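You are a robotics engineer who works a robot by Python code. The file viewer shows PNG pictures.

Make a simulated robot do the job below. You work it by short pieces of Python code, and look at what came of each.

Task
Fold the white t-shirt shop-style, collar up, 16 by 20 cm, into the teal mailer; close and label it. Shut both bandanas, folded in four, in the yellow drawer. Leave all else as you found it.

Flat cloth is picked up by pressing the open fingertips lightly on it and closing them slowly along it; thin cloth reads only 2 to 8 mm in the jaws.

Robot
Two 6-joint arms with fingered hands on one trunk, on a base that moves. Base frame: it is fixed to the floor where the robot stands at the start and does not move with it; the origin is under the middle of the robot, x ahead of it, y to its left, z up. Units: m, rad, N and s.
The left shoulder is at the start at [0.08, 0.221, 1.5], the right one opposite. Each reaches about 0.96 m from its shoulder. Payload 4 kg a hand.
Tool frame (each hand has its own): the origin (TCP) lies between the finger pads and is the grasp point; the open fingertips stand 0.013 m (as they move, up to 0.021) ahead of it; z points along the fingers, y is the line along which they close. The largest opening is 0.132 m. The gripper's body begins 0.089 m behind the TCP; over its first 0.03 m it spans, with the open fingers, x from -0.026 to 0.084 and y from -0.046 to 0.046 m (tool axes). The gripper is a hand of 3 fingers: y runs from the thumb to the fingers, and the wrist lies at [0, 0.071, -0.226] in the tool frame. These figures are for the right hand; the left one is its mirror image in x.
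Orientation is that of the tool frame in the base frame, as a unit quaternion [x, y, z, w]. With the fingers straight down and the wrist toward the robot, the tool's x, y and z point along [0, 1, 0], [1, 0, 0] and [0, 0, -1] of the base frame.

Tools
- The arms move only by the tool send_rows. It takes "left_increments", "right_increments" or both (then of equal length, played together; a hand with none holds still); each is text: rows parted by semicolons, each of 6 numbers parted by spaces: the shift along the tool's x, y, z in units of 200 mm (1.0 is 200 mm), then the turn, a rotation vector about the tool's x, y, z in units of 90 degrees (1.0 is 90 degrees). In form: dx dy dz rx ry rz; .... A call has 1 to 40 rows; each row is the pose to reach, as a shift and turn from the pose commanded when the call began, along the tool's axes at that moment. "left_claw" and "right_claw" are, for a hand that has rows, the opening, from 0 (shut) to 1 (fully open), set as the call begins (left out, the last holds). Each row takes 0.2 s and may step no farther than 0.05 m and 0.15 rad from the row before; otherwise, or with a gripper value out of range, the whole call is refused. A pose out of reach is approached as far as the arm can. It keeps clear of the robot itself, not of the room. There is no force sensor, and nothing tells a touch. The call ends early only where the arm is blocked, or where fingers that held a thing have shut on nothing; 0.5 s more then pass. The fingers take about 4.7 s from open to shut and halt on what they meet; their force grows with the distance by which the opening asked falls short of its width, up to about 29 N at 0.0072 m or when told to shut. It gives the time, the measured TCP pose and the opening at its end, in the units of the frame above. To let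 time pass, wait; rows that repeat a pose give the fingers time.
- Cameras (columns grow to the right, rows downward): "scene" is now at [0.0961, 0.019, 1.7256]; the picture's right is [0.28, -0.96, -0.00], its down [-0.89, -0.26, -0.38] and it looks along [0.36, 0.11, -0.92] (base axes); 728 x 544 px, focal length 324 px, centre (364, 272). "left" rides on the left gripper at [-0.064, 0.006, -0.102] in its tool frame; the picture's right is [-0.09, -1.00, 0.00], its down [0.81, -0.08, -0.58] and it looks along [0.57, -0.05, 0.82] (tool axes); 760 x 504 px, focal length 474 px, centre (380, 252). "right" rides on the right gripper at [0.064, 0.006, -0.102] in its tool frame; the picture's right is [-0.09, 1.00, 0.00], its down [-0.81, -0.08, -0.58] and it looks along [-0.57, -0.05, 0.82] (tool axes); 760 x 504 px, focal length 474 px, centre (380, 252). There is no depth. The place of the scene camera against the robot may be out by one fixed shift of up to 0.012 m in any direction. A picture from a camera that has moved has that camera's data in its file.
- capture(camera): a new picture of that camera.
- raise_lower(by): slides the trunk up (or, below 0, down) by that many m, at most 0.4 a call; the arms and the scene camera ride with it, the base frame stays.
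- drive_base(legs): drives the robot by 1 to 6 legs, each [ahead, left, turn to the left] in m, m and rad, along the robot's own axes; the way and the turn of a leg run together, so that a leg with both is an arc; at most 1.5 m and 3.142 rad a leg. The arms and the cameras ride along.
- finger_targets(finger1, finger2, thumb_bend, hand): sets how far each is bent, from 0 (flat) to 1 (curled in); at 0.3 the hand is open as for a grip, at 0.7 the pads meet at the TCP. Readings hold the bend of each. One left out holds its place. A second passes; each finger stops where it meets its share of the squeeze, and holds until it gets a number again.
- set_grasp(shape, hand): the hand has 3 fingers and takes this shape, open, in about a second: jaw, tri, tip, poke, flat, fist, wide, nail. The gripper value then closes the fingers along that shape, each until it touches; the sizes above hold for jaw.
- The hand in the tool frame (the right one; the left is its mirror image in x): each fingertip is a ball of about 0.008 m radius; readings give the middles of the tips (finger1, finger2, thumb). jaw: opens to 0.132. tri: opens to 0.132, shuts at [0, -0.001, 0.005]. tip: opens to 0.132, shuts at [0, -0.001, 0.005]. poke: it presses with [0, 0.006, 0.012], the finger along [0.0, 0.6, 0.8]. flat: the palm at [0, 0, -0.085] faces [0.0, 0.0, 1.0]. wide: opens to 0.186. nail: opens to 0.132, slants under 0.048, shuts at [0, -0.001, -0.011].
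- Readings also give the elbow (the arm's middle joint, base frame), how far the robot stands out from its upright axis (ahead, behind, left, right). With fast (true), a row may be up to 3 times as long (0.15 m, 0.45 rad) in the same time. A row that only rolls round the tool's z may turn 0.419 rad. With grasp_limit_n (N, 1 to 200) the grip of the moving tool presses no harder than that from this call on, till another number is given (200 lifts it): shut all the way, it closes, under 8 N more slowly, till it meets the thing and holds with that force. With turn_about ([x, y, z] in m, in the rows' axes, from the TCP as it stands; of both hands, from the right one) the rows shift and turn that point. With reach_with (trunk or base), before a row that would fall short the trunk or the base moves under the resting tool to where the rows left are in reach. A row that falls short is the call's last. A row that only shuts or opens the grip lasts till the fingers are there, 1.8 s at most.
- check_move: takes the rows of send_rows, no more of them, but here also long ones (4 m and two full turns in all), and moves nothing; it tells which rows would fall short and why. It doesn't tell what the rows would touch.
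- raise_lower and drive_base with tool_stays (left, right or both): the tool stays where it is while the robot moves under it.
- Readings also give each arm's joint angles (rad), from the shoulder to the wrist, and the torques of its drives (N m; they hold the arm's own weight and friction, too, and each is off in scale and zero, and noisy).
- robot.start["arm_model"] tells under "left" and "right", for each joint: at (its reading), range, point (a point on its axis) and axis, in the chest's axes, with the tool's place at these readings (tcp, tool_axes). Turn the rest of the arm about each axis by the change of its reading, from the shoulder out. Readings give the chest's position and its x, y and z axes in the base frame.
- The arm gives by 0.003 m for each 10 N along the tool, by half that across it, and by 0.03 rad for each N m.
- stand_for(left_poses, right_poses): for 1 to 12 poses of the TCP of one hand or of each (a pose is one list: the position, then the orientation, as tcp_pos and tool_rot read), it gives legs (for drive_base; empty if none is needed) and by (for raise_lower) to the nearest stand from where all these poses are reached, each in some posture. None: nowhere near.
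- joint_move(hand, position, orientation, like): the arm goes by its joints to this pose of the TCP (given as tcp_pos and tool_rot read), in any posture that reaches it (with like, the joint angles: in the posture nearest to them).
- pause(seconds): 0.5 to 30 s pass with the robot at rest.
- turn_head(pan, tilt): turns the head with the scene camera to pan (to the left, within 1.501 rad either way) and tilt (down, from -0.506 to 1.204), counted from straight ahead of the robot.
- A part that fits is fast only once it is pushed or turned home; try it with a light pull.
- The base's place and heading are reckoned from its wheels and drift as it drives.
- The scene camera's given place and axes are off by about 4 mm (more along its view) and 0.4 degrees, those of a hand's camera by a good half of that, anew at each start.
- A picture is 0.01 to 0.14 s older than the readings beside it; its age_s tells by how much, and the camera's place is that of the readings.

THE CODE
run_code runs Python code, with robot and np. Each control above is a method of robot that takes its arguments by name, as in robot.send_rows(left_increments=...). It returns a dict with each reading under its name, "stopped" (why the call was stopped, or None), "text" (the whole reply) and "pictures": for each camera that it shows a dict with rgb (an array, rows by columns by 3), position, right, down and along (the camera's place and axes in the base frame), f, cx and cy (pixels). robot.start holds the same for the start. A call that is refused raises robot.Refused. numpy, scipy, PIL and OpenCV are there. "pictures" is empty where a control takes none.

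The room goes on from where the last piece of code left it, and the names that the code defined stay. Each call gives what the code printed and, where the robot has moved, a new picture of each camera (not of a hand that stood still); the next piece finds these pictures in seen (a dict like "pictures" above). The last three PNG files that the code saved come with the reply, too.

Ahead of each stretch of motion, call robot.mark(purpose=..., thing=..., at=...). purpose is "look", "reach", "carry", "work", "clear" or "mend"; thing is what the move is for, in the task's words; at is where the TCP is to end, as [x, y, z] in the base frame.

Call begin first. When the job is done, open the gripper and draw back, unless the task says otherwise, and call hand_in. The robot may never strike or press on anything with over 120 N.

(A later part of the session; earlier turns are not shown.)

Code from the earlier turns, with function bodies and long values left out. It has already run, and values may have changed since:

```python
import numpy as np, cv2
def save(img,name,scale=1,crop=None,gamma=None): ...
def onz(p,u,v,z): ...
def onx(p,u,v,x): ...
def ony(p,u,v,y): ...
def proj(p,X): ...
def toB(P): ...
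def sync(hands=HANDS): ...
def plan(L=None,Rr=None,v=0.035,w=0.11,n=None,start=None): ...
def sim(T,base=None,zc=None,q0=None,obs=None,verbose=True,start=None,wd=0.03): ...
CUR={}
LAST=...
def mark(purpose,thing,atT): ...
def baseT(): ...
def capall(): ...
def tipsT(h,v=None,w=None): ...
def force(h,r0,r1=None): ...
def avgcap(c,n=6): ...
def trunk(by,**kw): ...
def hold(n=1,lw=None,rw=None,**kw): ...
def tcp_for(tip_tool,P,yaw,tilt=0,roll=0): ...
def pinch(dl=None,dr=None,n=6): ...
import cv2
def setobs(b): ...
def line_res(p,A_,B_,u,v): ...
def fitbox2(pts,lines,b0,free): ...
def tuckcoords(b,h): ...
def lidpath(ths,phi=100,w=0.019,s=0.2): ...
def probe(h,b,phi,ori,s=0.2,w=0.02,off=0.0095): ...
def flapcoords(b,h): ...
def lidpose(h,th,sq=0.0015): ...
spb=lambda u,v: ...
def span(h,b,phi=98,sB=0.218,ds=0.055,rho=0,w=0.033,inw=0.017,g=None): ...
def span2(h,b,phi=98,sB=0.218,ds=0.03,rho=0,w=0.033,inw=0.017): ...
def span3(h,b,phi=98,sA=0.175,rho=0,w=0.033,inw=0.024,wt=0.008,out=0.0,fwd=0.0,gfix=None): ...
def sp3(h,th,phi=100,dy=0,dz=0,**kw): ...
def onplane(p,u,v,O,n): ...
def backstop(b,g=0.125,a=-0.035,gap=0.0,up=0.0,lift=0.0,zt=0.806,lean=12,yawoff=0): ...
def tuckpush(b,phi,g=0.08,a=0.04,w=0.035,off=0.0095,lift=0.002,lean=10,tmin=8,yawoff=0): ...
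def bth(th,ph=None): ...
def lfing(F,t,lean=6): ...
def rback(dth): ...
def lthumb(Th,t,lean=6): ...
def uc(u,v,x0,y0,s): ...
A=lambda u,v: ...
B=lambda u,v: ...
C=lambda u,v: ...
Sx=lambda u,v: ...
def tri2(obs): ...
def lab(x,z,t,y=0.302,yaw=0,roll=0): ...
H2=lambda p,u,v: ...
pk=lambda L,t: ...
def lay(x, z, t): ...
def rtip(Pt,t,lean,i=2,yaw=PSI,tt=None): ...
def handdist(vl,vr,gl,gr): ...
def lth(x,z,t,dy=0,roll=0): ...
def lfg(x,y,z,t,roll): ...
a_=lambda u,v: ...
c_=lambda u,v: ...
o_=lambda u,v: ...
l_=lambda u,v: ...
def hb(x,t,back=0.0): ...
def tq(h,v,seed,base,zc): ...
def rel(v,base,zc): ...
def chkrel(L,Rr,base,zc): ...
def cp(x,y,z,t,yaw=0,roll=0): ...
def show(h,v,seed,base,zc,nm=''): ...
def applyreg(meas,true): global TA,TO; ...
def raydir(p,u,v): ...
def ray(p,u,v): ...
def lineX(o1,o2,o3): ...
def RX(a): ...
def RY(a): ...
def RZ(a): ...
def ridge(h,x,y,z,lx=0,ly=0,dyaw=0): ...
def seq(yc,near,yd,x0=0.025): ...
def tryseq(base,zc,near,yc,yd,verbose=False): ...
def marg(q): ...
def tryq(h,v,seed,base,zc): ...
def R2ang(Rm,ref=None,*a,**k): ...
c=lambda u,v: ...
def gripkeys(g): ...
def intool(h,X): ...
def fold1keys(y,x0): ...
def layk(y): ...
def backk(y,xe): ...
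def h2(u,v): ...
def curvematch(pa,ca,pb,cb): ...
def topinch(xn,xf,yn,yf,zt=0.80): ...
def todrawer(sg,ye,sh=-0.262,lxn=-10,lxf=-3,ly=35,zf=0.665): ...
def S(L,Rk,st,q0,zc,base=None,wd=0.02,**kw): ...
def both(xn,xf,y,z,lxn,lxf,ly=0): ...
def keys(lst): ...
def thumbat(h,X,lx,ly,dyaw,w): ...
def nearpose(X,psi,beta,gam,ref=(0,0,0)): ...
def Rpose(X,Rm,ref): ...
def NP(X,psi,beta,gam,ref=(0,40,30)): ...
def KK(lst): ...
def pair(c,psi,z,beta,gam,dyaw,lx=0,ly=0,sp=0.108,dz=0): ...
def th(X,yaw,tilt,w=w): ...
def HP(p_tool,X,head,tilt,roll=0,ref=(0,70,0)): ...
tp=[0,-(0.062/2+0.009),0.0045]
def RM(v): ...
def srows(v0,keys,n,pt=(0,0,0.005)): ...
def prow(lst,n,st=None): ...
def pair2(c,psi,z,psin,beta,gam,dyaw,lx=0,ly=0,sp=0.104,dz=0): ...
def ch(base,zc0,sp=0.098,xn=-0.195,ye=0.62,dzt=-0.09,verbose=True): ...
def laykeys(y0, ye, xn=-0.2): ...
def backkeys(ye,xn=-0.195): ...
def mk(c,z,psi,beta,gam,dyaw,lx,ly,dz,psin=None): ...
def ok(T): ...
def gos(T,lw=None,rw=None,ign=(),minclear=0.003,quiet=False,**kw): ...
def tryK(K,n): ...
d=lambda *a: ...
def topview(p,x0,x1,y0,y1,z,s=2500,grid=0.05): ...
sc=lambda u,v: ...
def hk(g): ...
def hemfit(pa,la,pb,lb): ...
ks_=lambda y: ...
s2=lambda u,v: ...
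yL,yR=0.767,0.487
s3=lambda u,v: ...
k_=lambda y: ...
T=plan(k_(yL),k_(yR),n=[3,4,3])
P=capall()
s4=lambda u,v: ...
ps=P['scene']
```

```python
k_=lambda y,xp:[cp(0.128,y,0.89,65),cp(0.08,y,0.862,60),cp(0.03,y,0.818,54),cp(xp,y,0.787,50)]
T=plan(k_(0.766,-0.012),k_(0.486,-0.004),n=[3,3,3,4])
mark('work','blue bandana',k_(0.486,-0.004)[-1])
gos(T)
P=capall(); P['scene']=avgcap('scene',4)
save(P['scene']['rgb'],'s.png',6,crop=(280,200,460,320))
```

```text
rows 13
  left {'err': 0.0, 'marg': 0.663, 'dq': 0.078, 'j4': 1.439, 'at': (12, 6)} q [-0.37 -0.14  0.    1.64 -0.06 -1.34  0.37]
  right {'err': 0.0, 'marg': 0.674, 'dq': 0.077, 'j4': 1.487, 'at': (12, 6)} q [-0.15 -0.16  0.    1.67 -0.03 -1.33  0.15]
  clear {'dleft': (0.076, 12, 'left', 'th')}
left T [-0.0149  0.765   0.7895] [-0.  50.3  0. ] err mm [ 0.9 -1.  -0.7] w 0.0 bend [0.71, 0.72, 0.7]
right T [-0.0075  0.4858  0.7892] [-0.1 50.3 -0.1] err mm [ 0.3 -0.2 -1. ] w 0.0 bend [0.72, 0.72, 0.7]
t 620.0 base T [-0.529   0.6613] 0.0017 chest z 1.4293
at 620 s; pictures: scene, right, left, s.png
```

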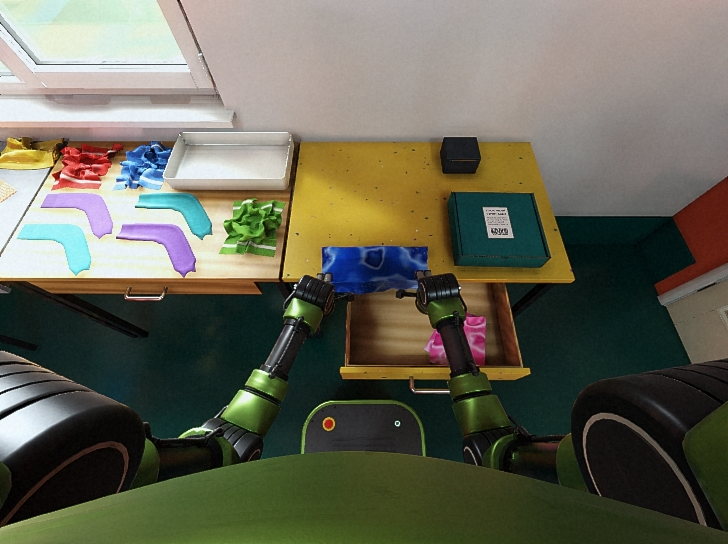

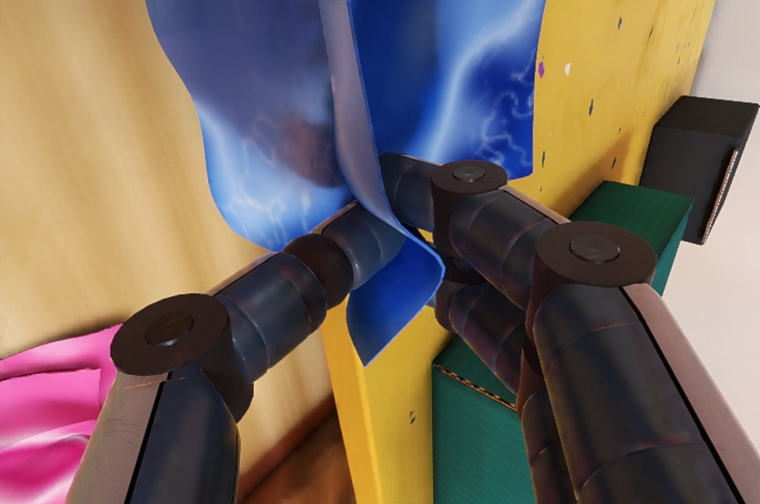

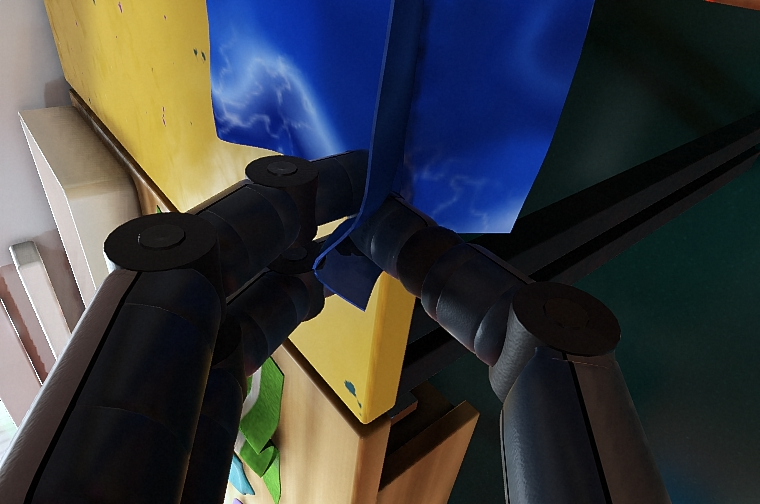

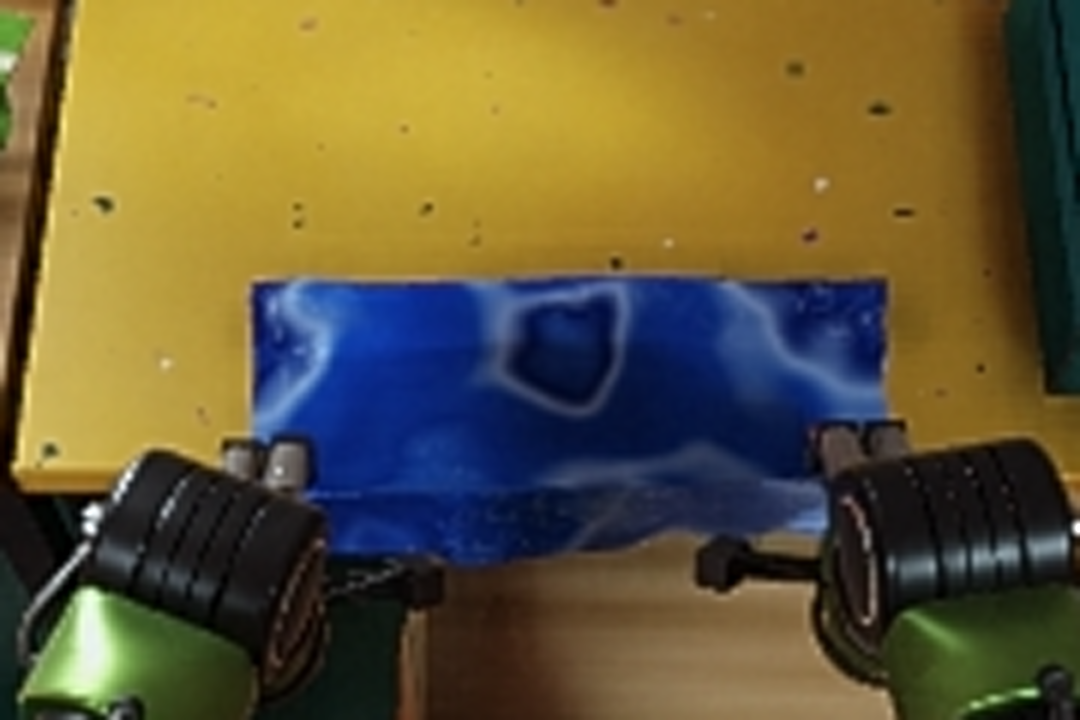

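```python
s5=lambda u,v:(280+(u+0.5)/6-0.5,200+(v+0.5)/6-0.5)
print('lower left corner',tri2([(P['left'],512,233),(ps,*s4(247,665))]))
print('fold left',tri2([(P['left'],218,138),(P['scene'],*s5(252,282))]))
print('fold right',tri2([(P['right'],533,175),(P['scene'],*s5(887,281))]))
print('lower hem L',hemfit.__name__)
def hemfit2(pa,la,pb,lb,xr=(-0.05,0.02)):
    out=[]
    for uv in la:
        best=None
        for x in np.arange(*xr,0.0005):
            X=onx(pa,uv[0],uv[1],x); q=np.array(proj(pb,X))
            dmin=min(np.linalg.norm(q-(np.array(a)+t*(np.array(b)-np.array(a)))) for a,b in zip(lb[:-1],lb[1:]) for t in np.linspace(0,1,30))
            if best is None or dmin<best[0]: best=(dmin,X)
        out.append(best[1])
    return np.array(out)
hem=[s4(*uv) for uv in [(247,665),(300,672),(350,676),(410,675),(470,684),(600,674),(640,658),(680,648),(740,661),(800,652),(850,660),(872,650),(880,620)]]
print(hemfit2(P['left'],[(530,190),(555,130),(575,70),(594,0)],ps,hem))
print(hemfit2(P['right'],[(275,251),(235,232),(212,195),(200,120),(175,70),(146,0)],ps,hem))
print('L tip',[np.round(ony(P['left'],363,310,y),3) for y in (0.782,0.787,0.792)], 'R tip',[np.round(ony(P['right'],364,367,y),3) for y in (0.47,0.465,0.46)])
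print('top hem scene',[np.round(onz(P['scene'],*s5(*uv),0.795),3) for uv in [(330,494),(560,486),(800,476)]])
print('top hem L cam',hemfit2(P['left'],[(368,150),(380,80),(393,0)],P['scene'],[s5(310,495),s5(560,486),s5(820,476)]))
print('top hem R cam',hemfit2(P['right'],[(378,160),(365,80),(349,0)],P['scene'],[s5(310,495),s5(560,486),s5(820,476)]))
```

```text
lower left corner (array([-0.0149,  0.7907,  0.7169]), [[-1.6, -0.8], [-0.1, 0.7]])
fold left (array([0.1127, 0.7886, 0.7752]), [[-0.3, -0.7], [-0.3, 0.2]])
fold right (array([0.1092, 0.4504, 0.7772]), [[0.4, -0.8], [0.4, 0.2]])
lower hem L hemfit
[[ 0.0095  0.7975  0.6663]
 [-0.006   0.7578  0.6905]
 [-0.016   0.7312  0.7092]
 [-0.019   0.7108  0.7169]]
[[-0.045   0.5074  0.7989]
 [-0.027   0.4855  0.7527]
 [-0.0045  0.472   0.7006]
 [-0.009   0.5053  0.7181]
 [-0.0095  0.5201  0.7135]
 [ 0.0175  0.5341  0.6544]]
L tip [array([-0.025,  0.782,  0.797]), array([-0.021,  0.787,  0.794]), array([-0.016,  0.792,  0.79 ])] R tip [array([-0.033,  0.47 ,  0.803]), array([-0.03 ,  0.465,  0.799]), array([-0.027,  0.46 ,  0.796])]
top hem scene [array([-0.021,  0.74 ,  0.795]), array([-0.017,  0.628,  0.795]), array([-0.013,  0.509,  0.795])]
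top hem L cam [[-0.023   0.7374  0.7988]
 [-0.02    0.7243  0.7946]
 [-0.0175  0.7103  0.791 ]]
top hem R cam [[-0.0115  0.5092  0.7934]
 [-0.0125  0.5261  0.7931]
 [-0.012   0.5397  0.7908]]
at 620 s; pictures: none, as the robot has not moved
```

```python
T=plan([cp(-0.021,0.767,0.783,50)],[cp(-0.011,0.485,0.783,50)],n=[2]); gos(T,quiet=True,ign=('table',))
mark('clear','blue bandana',cp(-0.07,0.485,0.80,50))
hold(4,0.016,0.016)
k_=lambda y,xp:[cp(xp-0.02,y,0.779,51),cp(xp-0.042,y,0.777,52),cp(xp-0.06,y,0.80,52)]
T=plan(k_(0.77,-0.021),k_(0.482,-0.011),n=[2,2,2]); gos(T)
P=capall(); P['scene']=avgcap('scene',4)
save(P['scene']['rgb'],'s.png',6,crop=(280,200,460,320))
```

```text
left T [-0.024   0.7661  0.7856] [-0.  50.3  0. ] err mm [ 0.8 -0.9 -0.6] w 0.0 bend [0.71, 0.72, 0.7]
right T [-0.0141  0.4852  0.7855] [-0.  50.3  0. ] err mm [ 0.8  0.2 -0.7] w 0.0 bend [0.72, 0.72, 0.7]
t 621.0 base T [-0.529   0.6613] 0.0017 chest z 1.4293
left T [-0.0243  0.7665  0.7855] [-0.  50.3  0. ] err mm [ 0.5 -0.5 -0.7] w 0.0156 bend [0.65, 0.65, 0.66]
right T [-0.014   0.485   0.7855] [-0.1 50.3 -0.1] err mm [ 0.8 -0.  -0.7] w 0.018 bend [0.65, 0.65, 0.64]
t 622.7 base T [-0.529   0.6613] 0.0017 chest z 1.4293
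rows 6
  left {'err': 0.0, 'marg': 0.691, 'dq': 0.057, 'j4': 1.663, 'at': (5, 6)} q [-0.46 -0.33  0.    1.83 -0.09 -1.32  0.47]
  right {'err': 0.0, 'marg': 0.705, 'dq': 0.057, 'j4': 1.684, 'at': (0, 6)} q [-0.17 -0.36  0.    1.85 -0.04 -1.29  0.18]
  clear {'dleft': (0.067, 3, 'left', 'th')}
left T [-0.0847  0.7696  0.803 ] [ 0.  52.2 -0. ] err mm [ 0.2 -0.4 -0.1] w 0.0156 bend [0.65, 0.65, 0.66]
right T [-0.0747  0.482   0.8023] [-0.  52.   0.1] err mm [ 0.2 -0.  -0.8] w 0.018 bend [0.65, 0.65, 0.65]
t 624.4 base T [-0.529   0.6613] 0.0017 chest z 1.4293
at 625 s; pictures: scene, right, left, s.png
```

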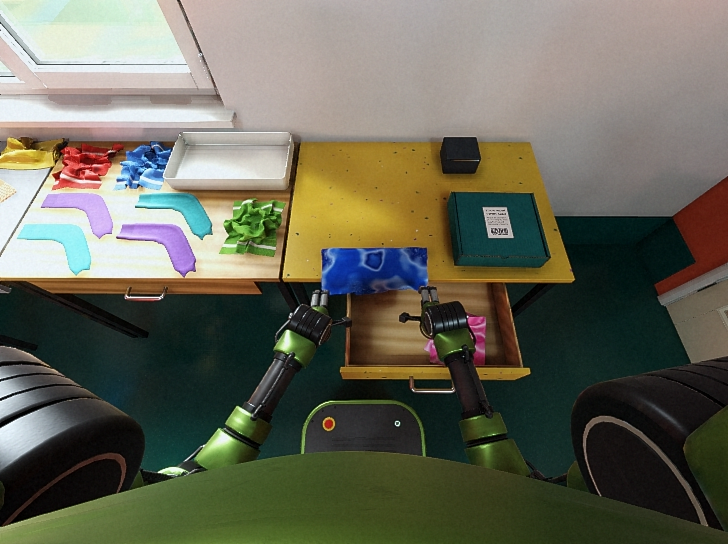

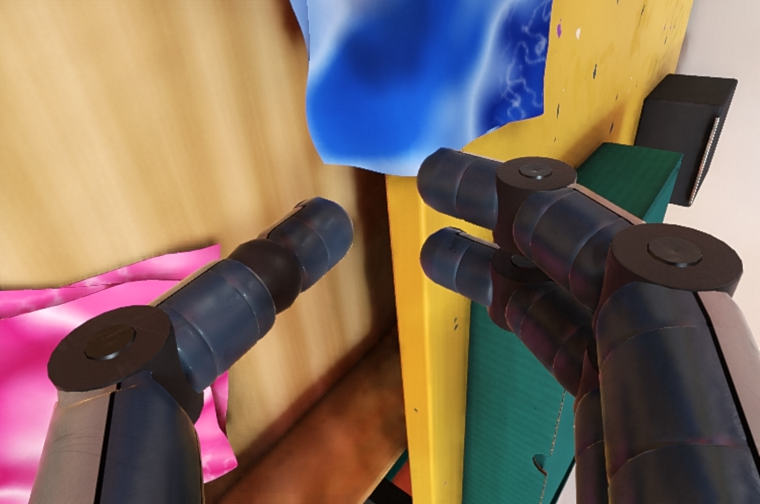

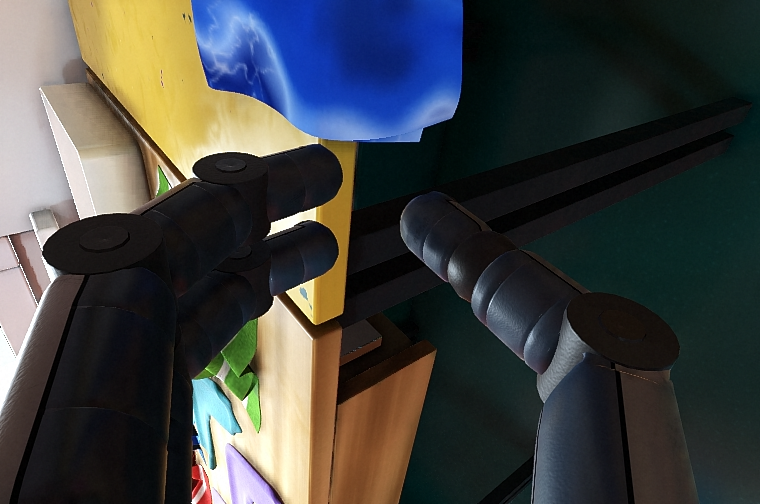

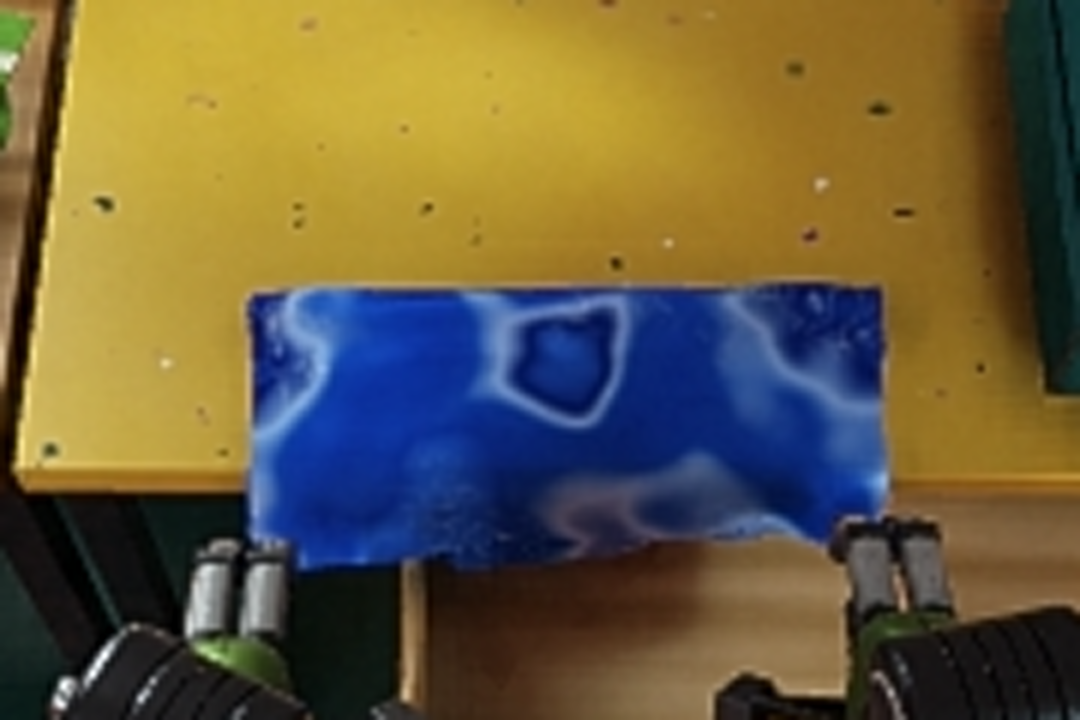

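```python
print('top corner',tri2([(P['left'],452,120),(P['scene'],*s5(250,548))]))
print('fold left',tri2([(P['left'],210,86),(P['scene'],*s5(249,297))]))
print('left edge',[np.round(onz(P['scene'],*s5(*uv),0.765),4) for uv in [(251,380),(249,460)]])
w=0.062
def th(X,yaw,tilt,w=w): return tcp_for([0,-(w/2+0.009),0.0045],X,yaw,tilt,0)
print(tp)
Lk=[[-0.04,0.785,0.85,30,38,0],[0.04,0.775,0.86,68,15,0],ridge('left',0.086,0.757,0.83,0,0,3),ridge('left',0.086,0.757,0.81,0,0,3)]
Rk=[[-0.085,0.53,0.81,-5,56,0],[-0.09,0.62,0.81,-14,66,0],[-0.085,0.72,0.80,-24,76,0],th([-0.075,0.79,0.745],-28,80)]
for zc in (1.4293,1.39):
    T=plan(Lk,Rk); q,res,m=sim(T,wd=w,zc=zc)
    st={h:T[h][-1] for h in T}
    L2=[ridge('left',0.086,0.757,0.768,0,0,3)]*5
    R2=[th([-0.055,0.785,0.703],-28,82),th([-0.03,0.77,0.700],-29,83),th([-0.002,0.759,0.702],-29,83),th([-0.006,0.759,0.722],-29,84),HP(tp,[-0.02,0.759,0.738],-35,84,15,ref=[0,84,0])]
    T2={'left':srows(st['left'],L2,[3]*5),'right':srows(st['right'],R2,[3]*5)}
    sim(T2,wd=w,zc=zc,q0=q,start=st)
    chkrel(np.vstack([T['left'][::2],T2['left'][::3]]),np.vstack([T['right'][::2],T2['right'][::3]]),baseT(),zc)
```

```text
top corner (array([0.0078, 0.792 , 0.6711]), [[0.8, 2.2], [1.1, -0.7]])
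fold left (array([0.1068, 0.7898, 0.7701]), [[-0.0, -0.1], [-0.1, 0.0]])
left edge [array([0.0594, 0.7866, 0.765 ]), array([0.0128, 0.7852, 0.765 ])]
[0, -0.04, 0.0045]
rows 20
  left {'err': 0.0, 'marg': 0.295, 'dq': 0.12, 'j4': 1.053, 'at': (9, 6)} q [-0.1   0.44  0.    1.05  0.7  -1.42  1.64]
  right {'err': 0.0, 'marg': 0.697, 'dq': 0.161, 'j4': 1.158, 'at': (3, 4)} q [-1.07  0.01  0.    1.16 -0.81 -0.64  1.88]
  clear {'dfront': (0.056, 18, 'right', 'neck'), 'dleft': (0.039, 16, 'right', 'th')}
rows 15
  left {'err': 0.0, 'marg': 0.628, 'dq': 0.072, 'j4': 0.859, 'at': (0, 6)} q [-0.1   0.48  0.    0.86  0.72 -1.3   1.54]
  right {'err': 0.015, 'marg': 0.0, 'dq': 0.551, 'j4': 0.035, 'at': (14, 4)} q [-1.07  0.69  0.    0.03 -1.04 -0.94  2.54]
  clear {'arms': (0.012, 14, 'elbow', 'fore'), 'dfront': (0.028, 3, 'right', 'neck'), 'dleft': (0.011, 8, 'right', 'palm'), 'dfloor': (0.076, 8, 'right', 'palm')}
every row is in reach
left fingertips at the last pose, as now bent (base frame): [[0.319, 0.644, 0.768], [0.295, 0.639, 0.768], [0.313, 0.609, 0.769]]
right fingertips at the last pose, as now bent (base frame): [[0.221, 0.602, 0.782], [0.218, 0.581, 0.772], [0.216, 0.606, 0.746]]
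rows 20
  left {'err': 0.0, 'marg': 0.198, 'dq': 0.158, 'j4': 1.194, 'at': (9, 6)} q [-0.1   0.42  0.    1.19  0.69 -1.51  1.72]
  right {'err': 0.0, 'marg': 0.572, 'dq': 0.145, 'j4': 1.343, 'at': (4, 4)} q [-1.07 -0.05  0.    1.34 -0.7  -0.73  1.74]
  clear {'dfront': (0.056, 18, 'right', 'neck'), 'dleft': (0.039, 16, 'right', 'th')}
rows 15
  left {'err': 0.0, 'marg': 0.529, 'dq': 0.054, 'j4': 1.043, 'at': (0, 6)} q [-0.1   0.44  0.    1.04  0.7  -1.41  1.64]
  right {'err': 0.0, 'marg': 0.574, 'dq': 0.299, 'j4': 0.609, 'at': (14, 4)} q [-1.07  0.46  0.    0.61 -0.89 -1.14  2.24]
  clear {'arms': (0.038, 14, 'elbow', 'fore'), 'table': (0.074, 14, 'right', 'cam'), 'dfront': (0.028, 3, 'right', 'neck'), 'dleft': (0.011, 8, 'right', 'palm'), 'dfloor': (0.076, 8, 'right', 'palm')}
every row is in reach
left fingertips at the last pose, as now bent (base frame): [[0.318, 0.644, 0.808], [0.295, 0.639, 0.808], [0.313, 0.609, 0.809]]
right fingertips at the last pose, as now bent (base frame): [[0.221, 0.602, 0.821], [0.218, 0.581, 0.812], [0.215, 0.606, 0.786]]
at 625 s; pictures: scene
```

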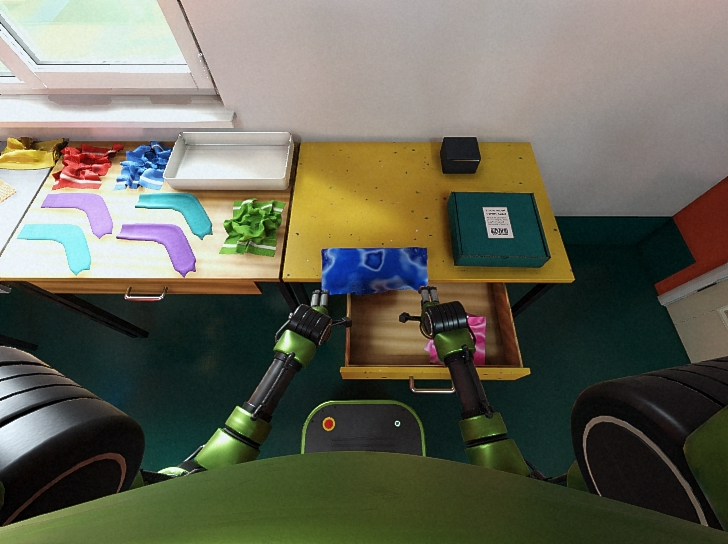

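```python
Lk=[[-0.04,0.785,0.86,30,38,0],[0.04,0.775,0.875,68,15,0],ridge('left',0.086,0.757,0.86,0,0,3),ridge('left',0.086,0.757,0.85,0,0,3)]
Rk=[[-0.085,0.53,0.81,-5,56,0],[-0.09,0.62,0.815,-14,66,0],[-0.088,0.72,0.81,-24,76,0],th([-0.078,0.79,0.78],-28,80)]
T=plan(Lk,Rk,w=0.125)
mark('reach','blue bandana',ridge('left',0.086,0.757,0.768,0,0,3))
gos(T,lw=0.030,rw=w)
trunk(-0.042); sync()
P=capall(); P['scene']=avgcap('scene',4)
save(P['scene']['rgb'],'s.png',6,crop=(280,200,460,330))
```

```text
rows 21
  left {'err': 0.0, 'marg': 0.26, 'dq': 0.12, 'j4': 1.196, 'at': (10, 6)} q [-0.1   0.42  0.    1.2   0.69 -1.51  1.72]
  right {'err': 0.0, 'marg': 0.699, 'dq': 0.127, 'j4': 1.328, 'at': (4, 4)} q [-1.08 -0.05  0.    1.33 -0.71 -0.73  1.76]
  clear {'dfront': (0.068, 18, 'right', 'palm'), 'dleft': (0.046, 16, 'right', 'th')}
left T [0.0862 0.757  0.8551] [93.3  0.1  0.1] err mm [ 0.2 -0.   0.1] w 0.029 bend [0.61, 0.61, 0.61]
right T [-0.0763  0.7716  0.8147] [-27.7  80.2   0.3] err mm [ 0.   0.4 -0.9] w 0.0619 bend [0.51, 0.52, 0.51]
t 630.2 base T [-0.529   0.6613] 0.0017 chest z 1.4293
left T [0.0863 0.7568 0.8134] [93.3  0.1  0.1] err mm [0. 0. 0.] w 0.029 bend [0.61, 0.61, 0.61]
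right T [-0.0765  0.7713  0.7726] [-28.3  80.1  -0.4] err mm [0. 0. 0.] w 0.0619 bend [0.51, 0.52, 0.51]
t 631.5 base T [-0.529   0.6613] 0.0017 chest z 1.3874
at 632 s; pictures: scene, right, left, s.png
```

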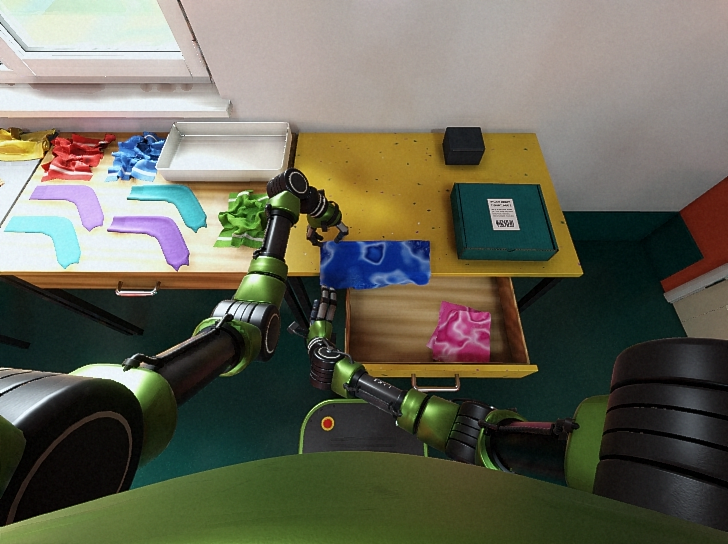

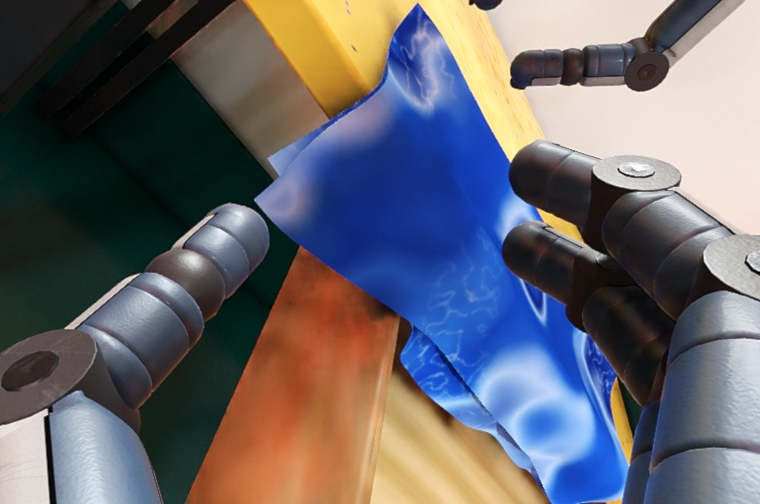

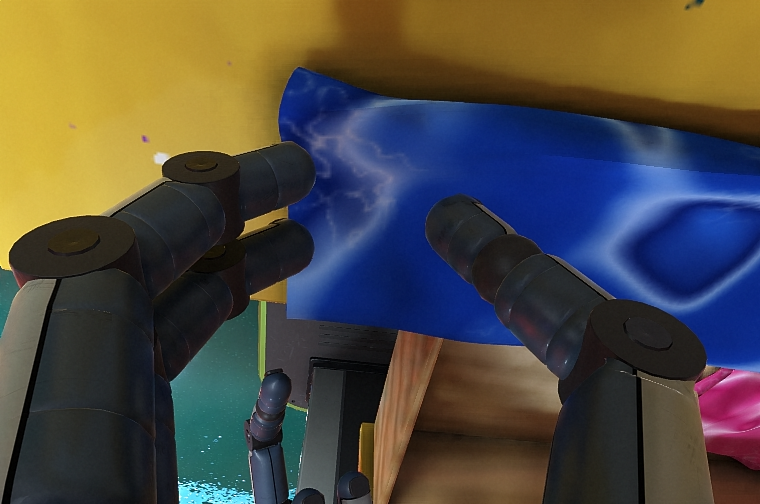

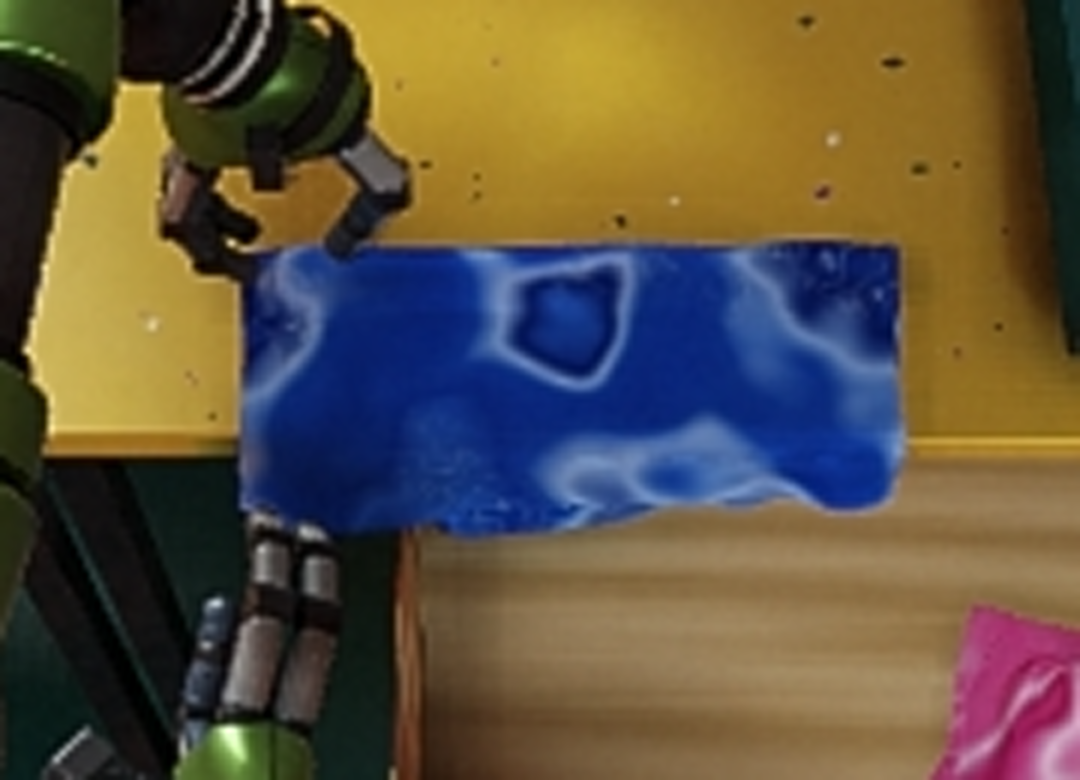

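```python
print('fold corner',tri2([(P['left'],299,67),(P['right'],418,4)]))
print('top corner',tri2([(P['right'],255,200),(P['scene'],*s5(242,508))]))
print('top corner @y',[np.round(ony(P['right'],255,200,y),3) for y in (0.783,0.787,0.791)])
print('bottom corner @y',[np.round(ony(P['right'],268,159,y),3) for y in (0.787,0.791)])
print('left edge',[np.round(onz(P['left'],*uv,0.766),4) for uv in [(287,240),(287,318)]])
print('fold silhouettes',[np.round(onz(P['left'],*uv,0.768),4) for uv in [(380,96),(450,101),(550,110),(650,124)]])
print('fold scene',[np.round(onz(P['scene'],*s5(*uv),0.775),4) for uv in [(300,246),(400,245),(600,244)]])
```

```text
fold corner (array([0.1131, 0.7837, 0.7705]), [[-3.7, -1.1], [0.9, 2.1]])
top corner (array([-0.0141,  0.7792,  0.7024]), [[-0.7, -10.3], [3.5, 2.9]])
top corner @y [array([-0.037,  0.783,  0.718]), array([-0.05 ,  0.787,  0.728]), array([-0.062,  0.791,  0.738])]
bottom corner @y [array([-0.014,  0.787,  0.717]), array([-0.03 ,  0.791,  0.728])]
left edge [array([0.0467, 0.7844, 0.766 ]), array([0.0055, 0.7828, 0.766 ])]
fold silhouettes [array([0.1073, 0.7571, 0.768 ]), array([0.1091, 0.7349, 0.768 ]), array([0.111 , 0.7025, 0.768 ]), array([0.1115, 0.6686, 0.768 ])]
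fold scene [array([0.109 , 0.7584, 0.775 ]), array([0.1092, 0.7074, 0.775 ]), array([0.109 , 0.6054, 0.775 ])]
at 632 s; pictures: none, as the robot has not moved
```

```python
r0=LAST
L2=[ridge('left',0.087,0.753,0.795,0,0,1),ridge('left',0.087,0.753,0.778,0,0,0),ridge('left',0.087,0.753,0.7678,0,0,0),ridge('left',0.087,0.753,0.7678,0,0,0)]
R2=[th([-0.058,0.783,0.703],-28,82),th([-0.03,0.768,0.700],-29,83),th([-0.001,0.756,0.701],-29,83),th([-0.004,0.756,0.720],-29,84)]
T={'left':srows(CUR['left'],L2,[3,2,3,2]),'right':srows(CUR['right'],R2,[3,2,3,2],tp)}
gos(T,ign=('table',))
print(force('left',r0))
pinch([0,0,0.001],None,n=6)
P=capall()
print(np.round(tipsT('right'),4),np.round(tipsT('left'),4))
```

```text
rows 10
  left {'err': 0.0, 'marg': 0.503, 'dq': 0.035, 'j4': 1.024, 'at': (0, 6)} q [-0.11  0.46  0.    1.02  0.7  -1.44  1.6 ]
  right {'err': 0.0, 'marg': 0.802, 'dq': 0.073, 'j4': 1.049, 'at': (0, 1)} q [-0.86  0.02  0.    1.14 -0.81 -0.48  1.73]
  clear {'arms': (0.059, 7, 'th', 'f'), 'dfront': (0.026, 2, 'right', 'neck'), 'dleft': (0.008, 7, 'right', 'palm'), 'dfloor': (0.073, 7, 'right', 'th')}
left T [0.0876 0.7533 0.7748] [89.9  0.1  0.2] err mm [0.6 0.3 2. ] w 0.0293 bend [0.61, 0.61, 0.61]
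right T [-0.0048  0.7363  0.7555] [-29.1  84.   -0.2] err mm [ 0.  -0.3  0.2] w 0.0619 bend [0.51, 0.51, 0.51]
t 634.2 base T [-0.529   0.6613] 0.0017 chest z 1.3874
[-0.8 -0.1  5.7]
left T [0.0883 0.7525 0.7751] [89.9  0.2 -0. ] err mm [ 1.3 -0.5  1.3] w 0.0 bend [0.71, 0.72, 0.69]
right T [-0.0045  0.7366  0.7555] [-28.8  84.1   0.1] err mm [ 0.4 -0.   0.2] w 0.0619 bend [0.51, 0.51, 0.51]
t 637.8 base T [-0.529   0.6613] 0.0017 chest z 1.3874
left gap mm [15.4 14.4]
[[ 0.0048  0.7281  0.7945]
 [ 0.0031  0.7082  0.7829]
 [-0.0037  0.7555  0.7206]] [[0.1005 0.7571 0.7697]
 [0.0759 0.7562 0.7706]
 [0.0889 0.7418 0.7716]]
at 638 s; pictures: scene, right, left
```

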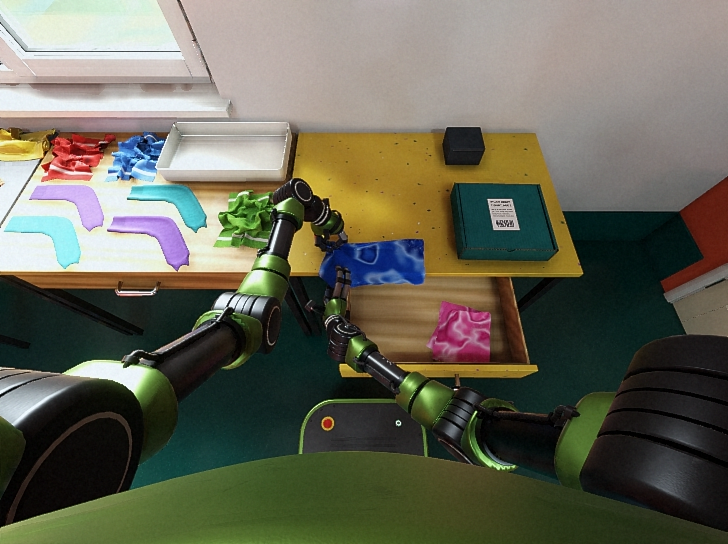

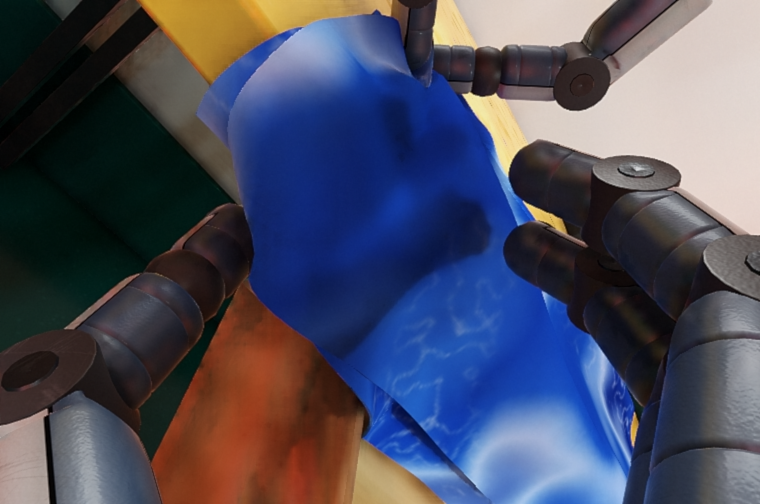

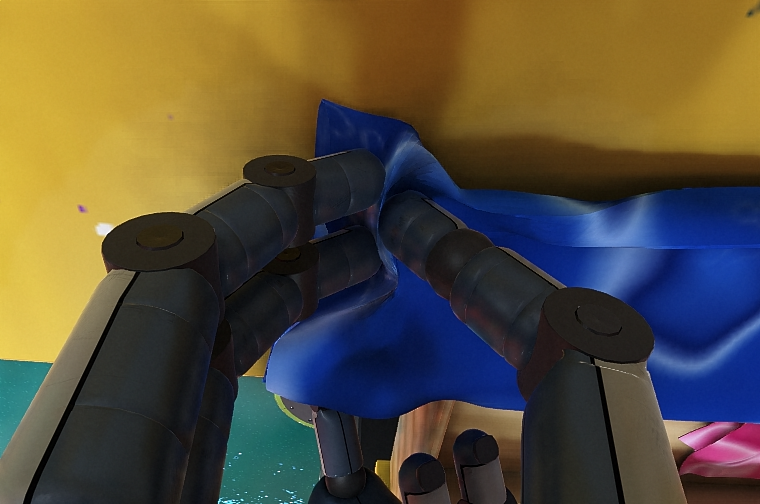

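```python
mark('reach','blue bandana',[-0.02,0.757,0.77])
v1=th([-0.006,0.757,0.727],-30,84)
v=HP(tp,[-0.019,0.758,0.738],-35,84,15,ref=CUR['right'][3:])
gos({'right':srows(CUR['right'],[v1,v],[1,7],tp)},ign=('table',))
P=capall(); P['scene']=avgcap('scene',4)
save(P['right']['rgb'],'r.png',2,gamma=0.7)
save(P['left']['rgb'],'l.png',2,crop=(150,150,650,504),gamma=0.7)
print(np.round(tipsT('right'),4))
```

```text
rows 8
  right {'err': 0.0, 'marg': 0.604, 'dq': 0.16, 'j4': 0.638, 'at': (7, 4)} q [-1.06  0.44  0.    0.64 -0.89 -1.15  2.22]
  clear {'arms': (0.042, 7, 'elbow', 'fore'), 'table': (0.073, 7, 'right', 'cam'), 'dfront': (0.058, 0, 'right', 'wrist'), 'dleft': (0.023, 0, 'right', 'palm')}
left T [0.0882 0.7526 0.7751] [89.9  0.2 -0. ] err mm [ 1.2 -0.4  1.3] w 0.0 bend [0.71, 0.72, 0.69]
right T [-0.0251  0.7498  0.777 ] [-96.7  54.7 -80.1] err mm [0.2 0.  0.1] w 0.0619 bend [0.51, 0.51, 0.51]
t 640.0 base T [-0.529   0.6613] 0.0017 chest z 1.3874
[[-0.0167  0.7457  0.8169]
 [-0.0304  0.7282  0.8105]
 [-0.019   0.7576  0.7385]]
at 640 s; pictures: scene, right, r.png, l.png
```

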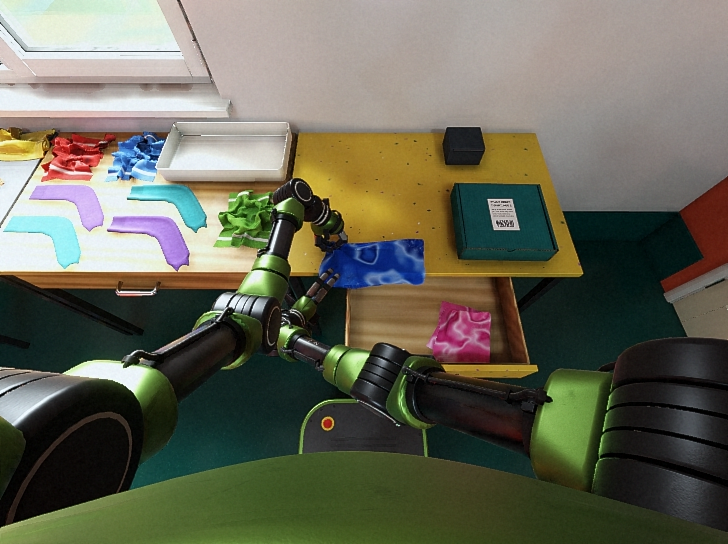

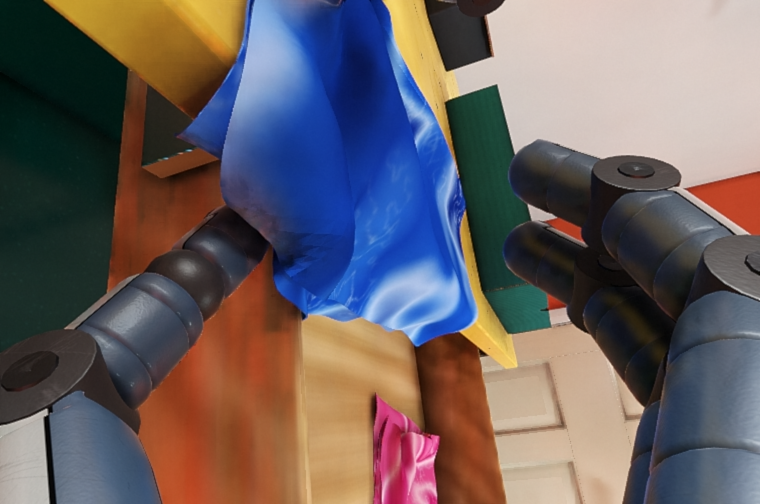

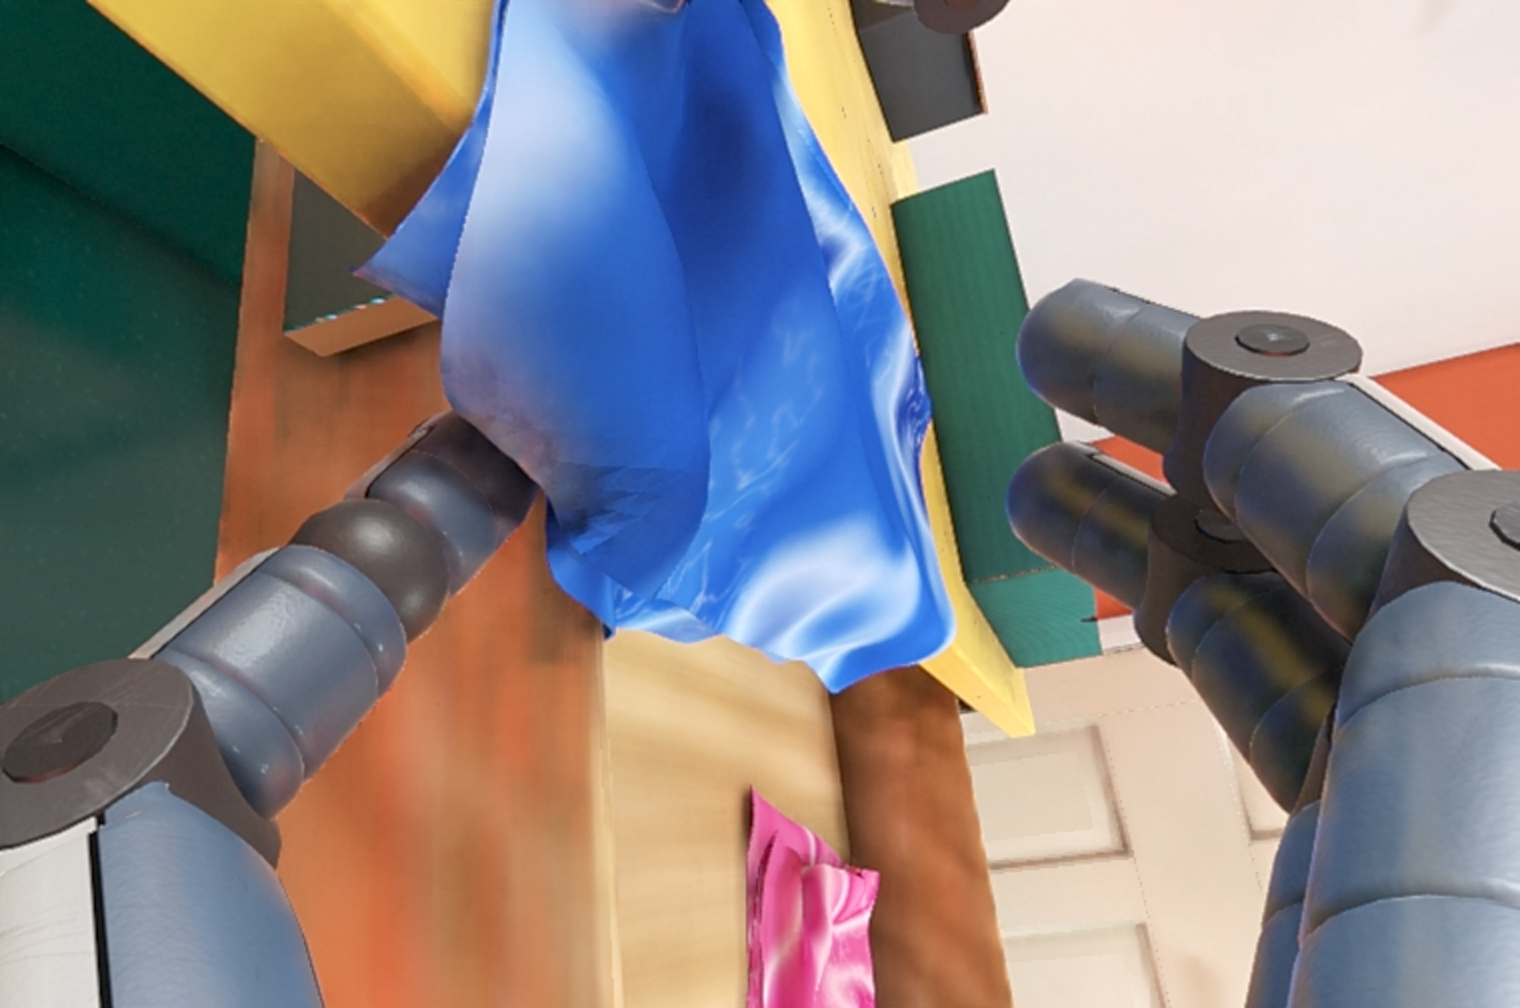

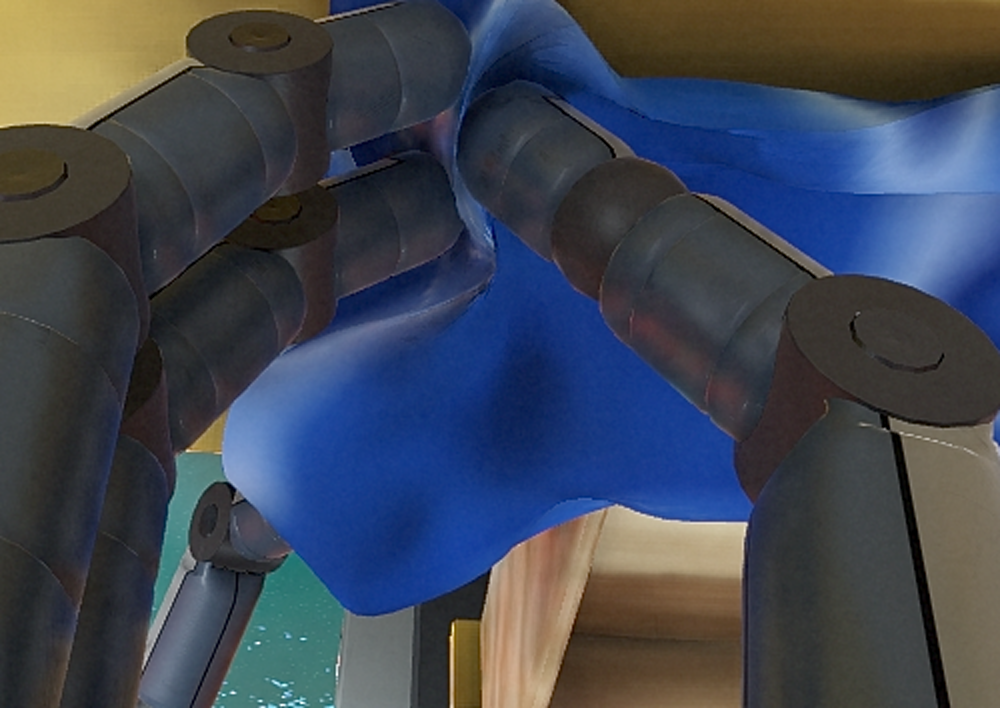

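```python
im=cv2.resize(P['right']['rgb'],None,fx=2,fy=2,interpolation=cv2.INTER_CUBIC).copy()
for y in np.arange(0.79,0.68,-0.01):
    u,v=proj(P['right'],[-0.015,y,0.715]); cv2.circle(im,(int(2*u),int(2*v)),4,(255,0,0),-1)
    u,v=proj(P['right'],[0.0,y,0.76]); cv2.circle(im,(int(2*u),int(2*v)),4,(0,255,0),-1)
u,v=proj(P['right'],tipsT('right')[2]); cv2.circle(im,(int(2*u),int(2*v)),5,(255,255,0),-1)
save(im[0:760,200:1000],'r.png',1,gamma=0.7)
print('top hem tip',tri2([(P['left'],150+365/2,150+614/2),(P['right'],545/2,490/2)]))
print('bottom corner',[np.round(ony(P['right'],178,137,y),3) for y in (0.785,0.79,0.795)])
print('top left edge',[np.round(onz(P['left'],150+uv[0]/2,150+uv[1]/2,z),3) for uv in [(228,400),(226,470)] for z in (0.765,0.75,0.735)])
```

```text
top hem tip (array([-0.0311,  0.7633,  0.7603]), [[-9.2, -15.4], [29.6, 13.4]])
bottom corner [array([-0.005,  0.785,  0.743]), array([-0.01 ,  0.79 ,  0.748]), array([-0.014,  0.795,  0.752])]
top left edge [array([0.029, 0.785, 0.765]), array([0.012, 0.789, 0.75 ]), array([-0.004,  0.792,  0.735]), array([0.01 , 0.786, 0.765]), array([-0.009,  0.79 ,  0.75 ]), array([-0.028,  0.794,  0.735])]
at 640 s; pictures: r.png
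```

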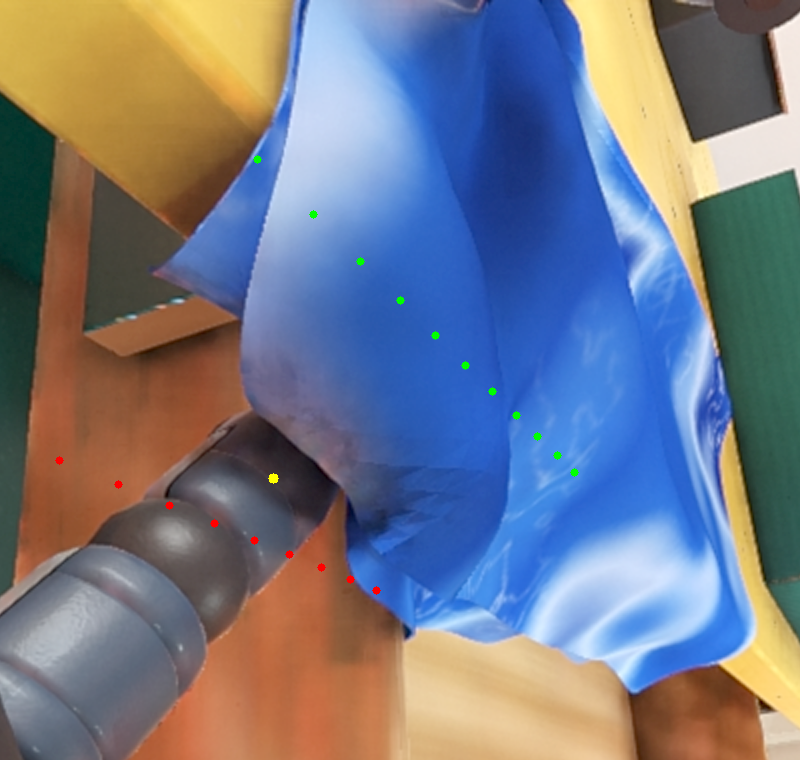

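```python
print(P['right'].keys())
def camat(p,vnow,vthen):
    # camera dict (base frame) for another pose of the same hand
    Rn,Rt=RM(vnow),RM(vthen)
    RB=np.array([toB(np.array(e,float))-toB(np.zeros(3)) for e in np.eye(3)]).T
    A=RB@Rt@Rn.T@RB.T
    q=dict(p)
    q['position']=toB(np.array(vthen[:3]))+A@(np.array(p['position'])-toB(np.array(vnow[:3])))
    for k in('right','down','along'): q[k]=A@np.array(p[k])
    return q
vnow=np.array([-0.0251,0.7498,0.777,-96.7,54.7,-80.1])
c1=camat(P['right'],vnow,np.array([-0.0045,0.7366,0.7555,-28.8,84.1,0.1]))
c0=camat(P['right'],vnow,np.array([-0.0765,0.7713,0.7726,-28.3,80.1,-0.4]))
print('bottom corner c1+now',tri2([(c1,197,113),(P['right'],178,137)]))
print('c1 ray',[np.round(ony(c1,197,113,y),3) for y in (0.78,0.785,0.79,0.795,0.80)])
print('c0 ray',[np.round(ony(c0,268,159,y),3) for y in (0.78,0.785,0.79,0.795,0.80)])
print('now ray',[np.round(ony(P['right'],178,137,y),3) for y in (0.775,0.78,0.785,0.79,0.80,0.81)])
print('thumb in c1',proj(c1,[-0.0037,0.7555,0.7206]))
save(P['scene']['rgb'],'s.png',10,crop=(300,230,380,300),gamma=0.7)
```

```text
dict_keys(['position', 'right', 'down', 'along', 'f', 'cx', 'cy', 'age_s', 'rgb'])
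bottom corner c1+now (array([0.1393, 0.6288, 0.607 ]), [[-10.2, 4.7], [8.6, -6.0]])
c1 ray [array([-2.415,  0.78 ,  2.42 ]), array([-2.499,  0.785,  2.479]), array([-2.582,  0.79 ,  2.539]), array([-2.666,  0.795,  2.598]), array([-2.75 ,  0.8  ,  2.657])]
c0 ray [array([-0.627,  0.78 ,  1.157]), array([-0.646,  0.785,  1.171]), array([-0.665,  0.79 ,  1.185]), array([-0.683,  0.795,  1.198]), array([-0.702,  0.8  ,  1.212])]
now ray [array([0.004, 0.775, 0.734]), array([-0.001,  0.78 ,  0.739]), array([-0.005,  0.785,  0.743]), array([-0.01 ,  0.79 ,  0.748]), array([-0.019,  0.8  ,  0.757]), array([-0.028,  0.81 ,  0.766])]
thumb in c1 [-241.4589 -398.7584]
at 640 s; pictures: s.png
```

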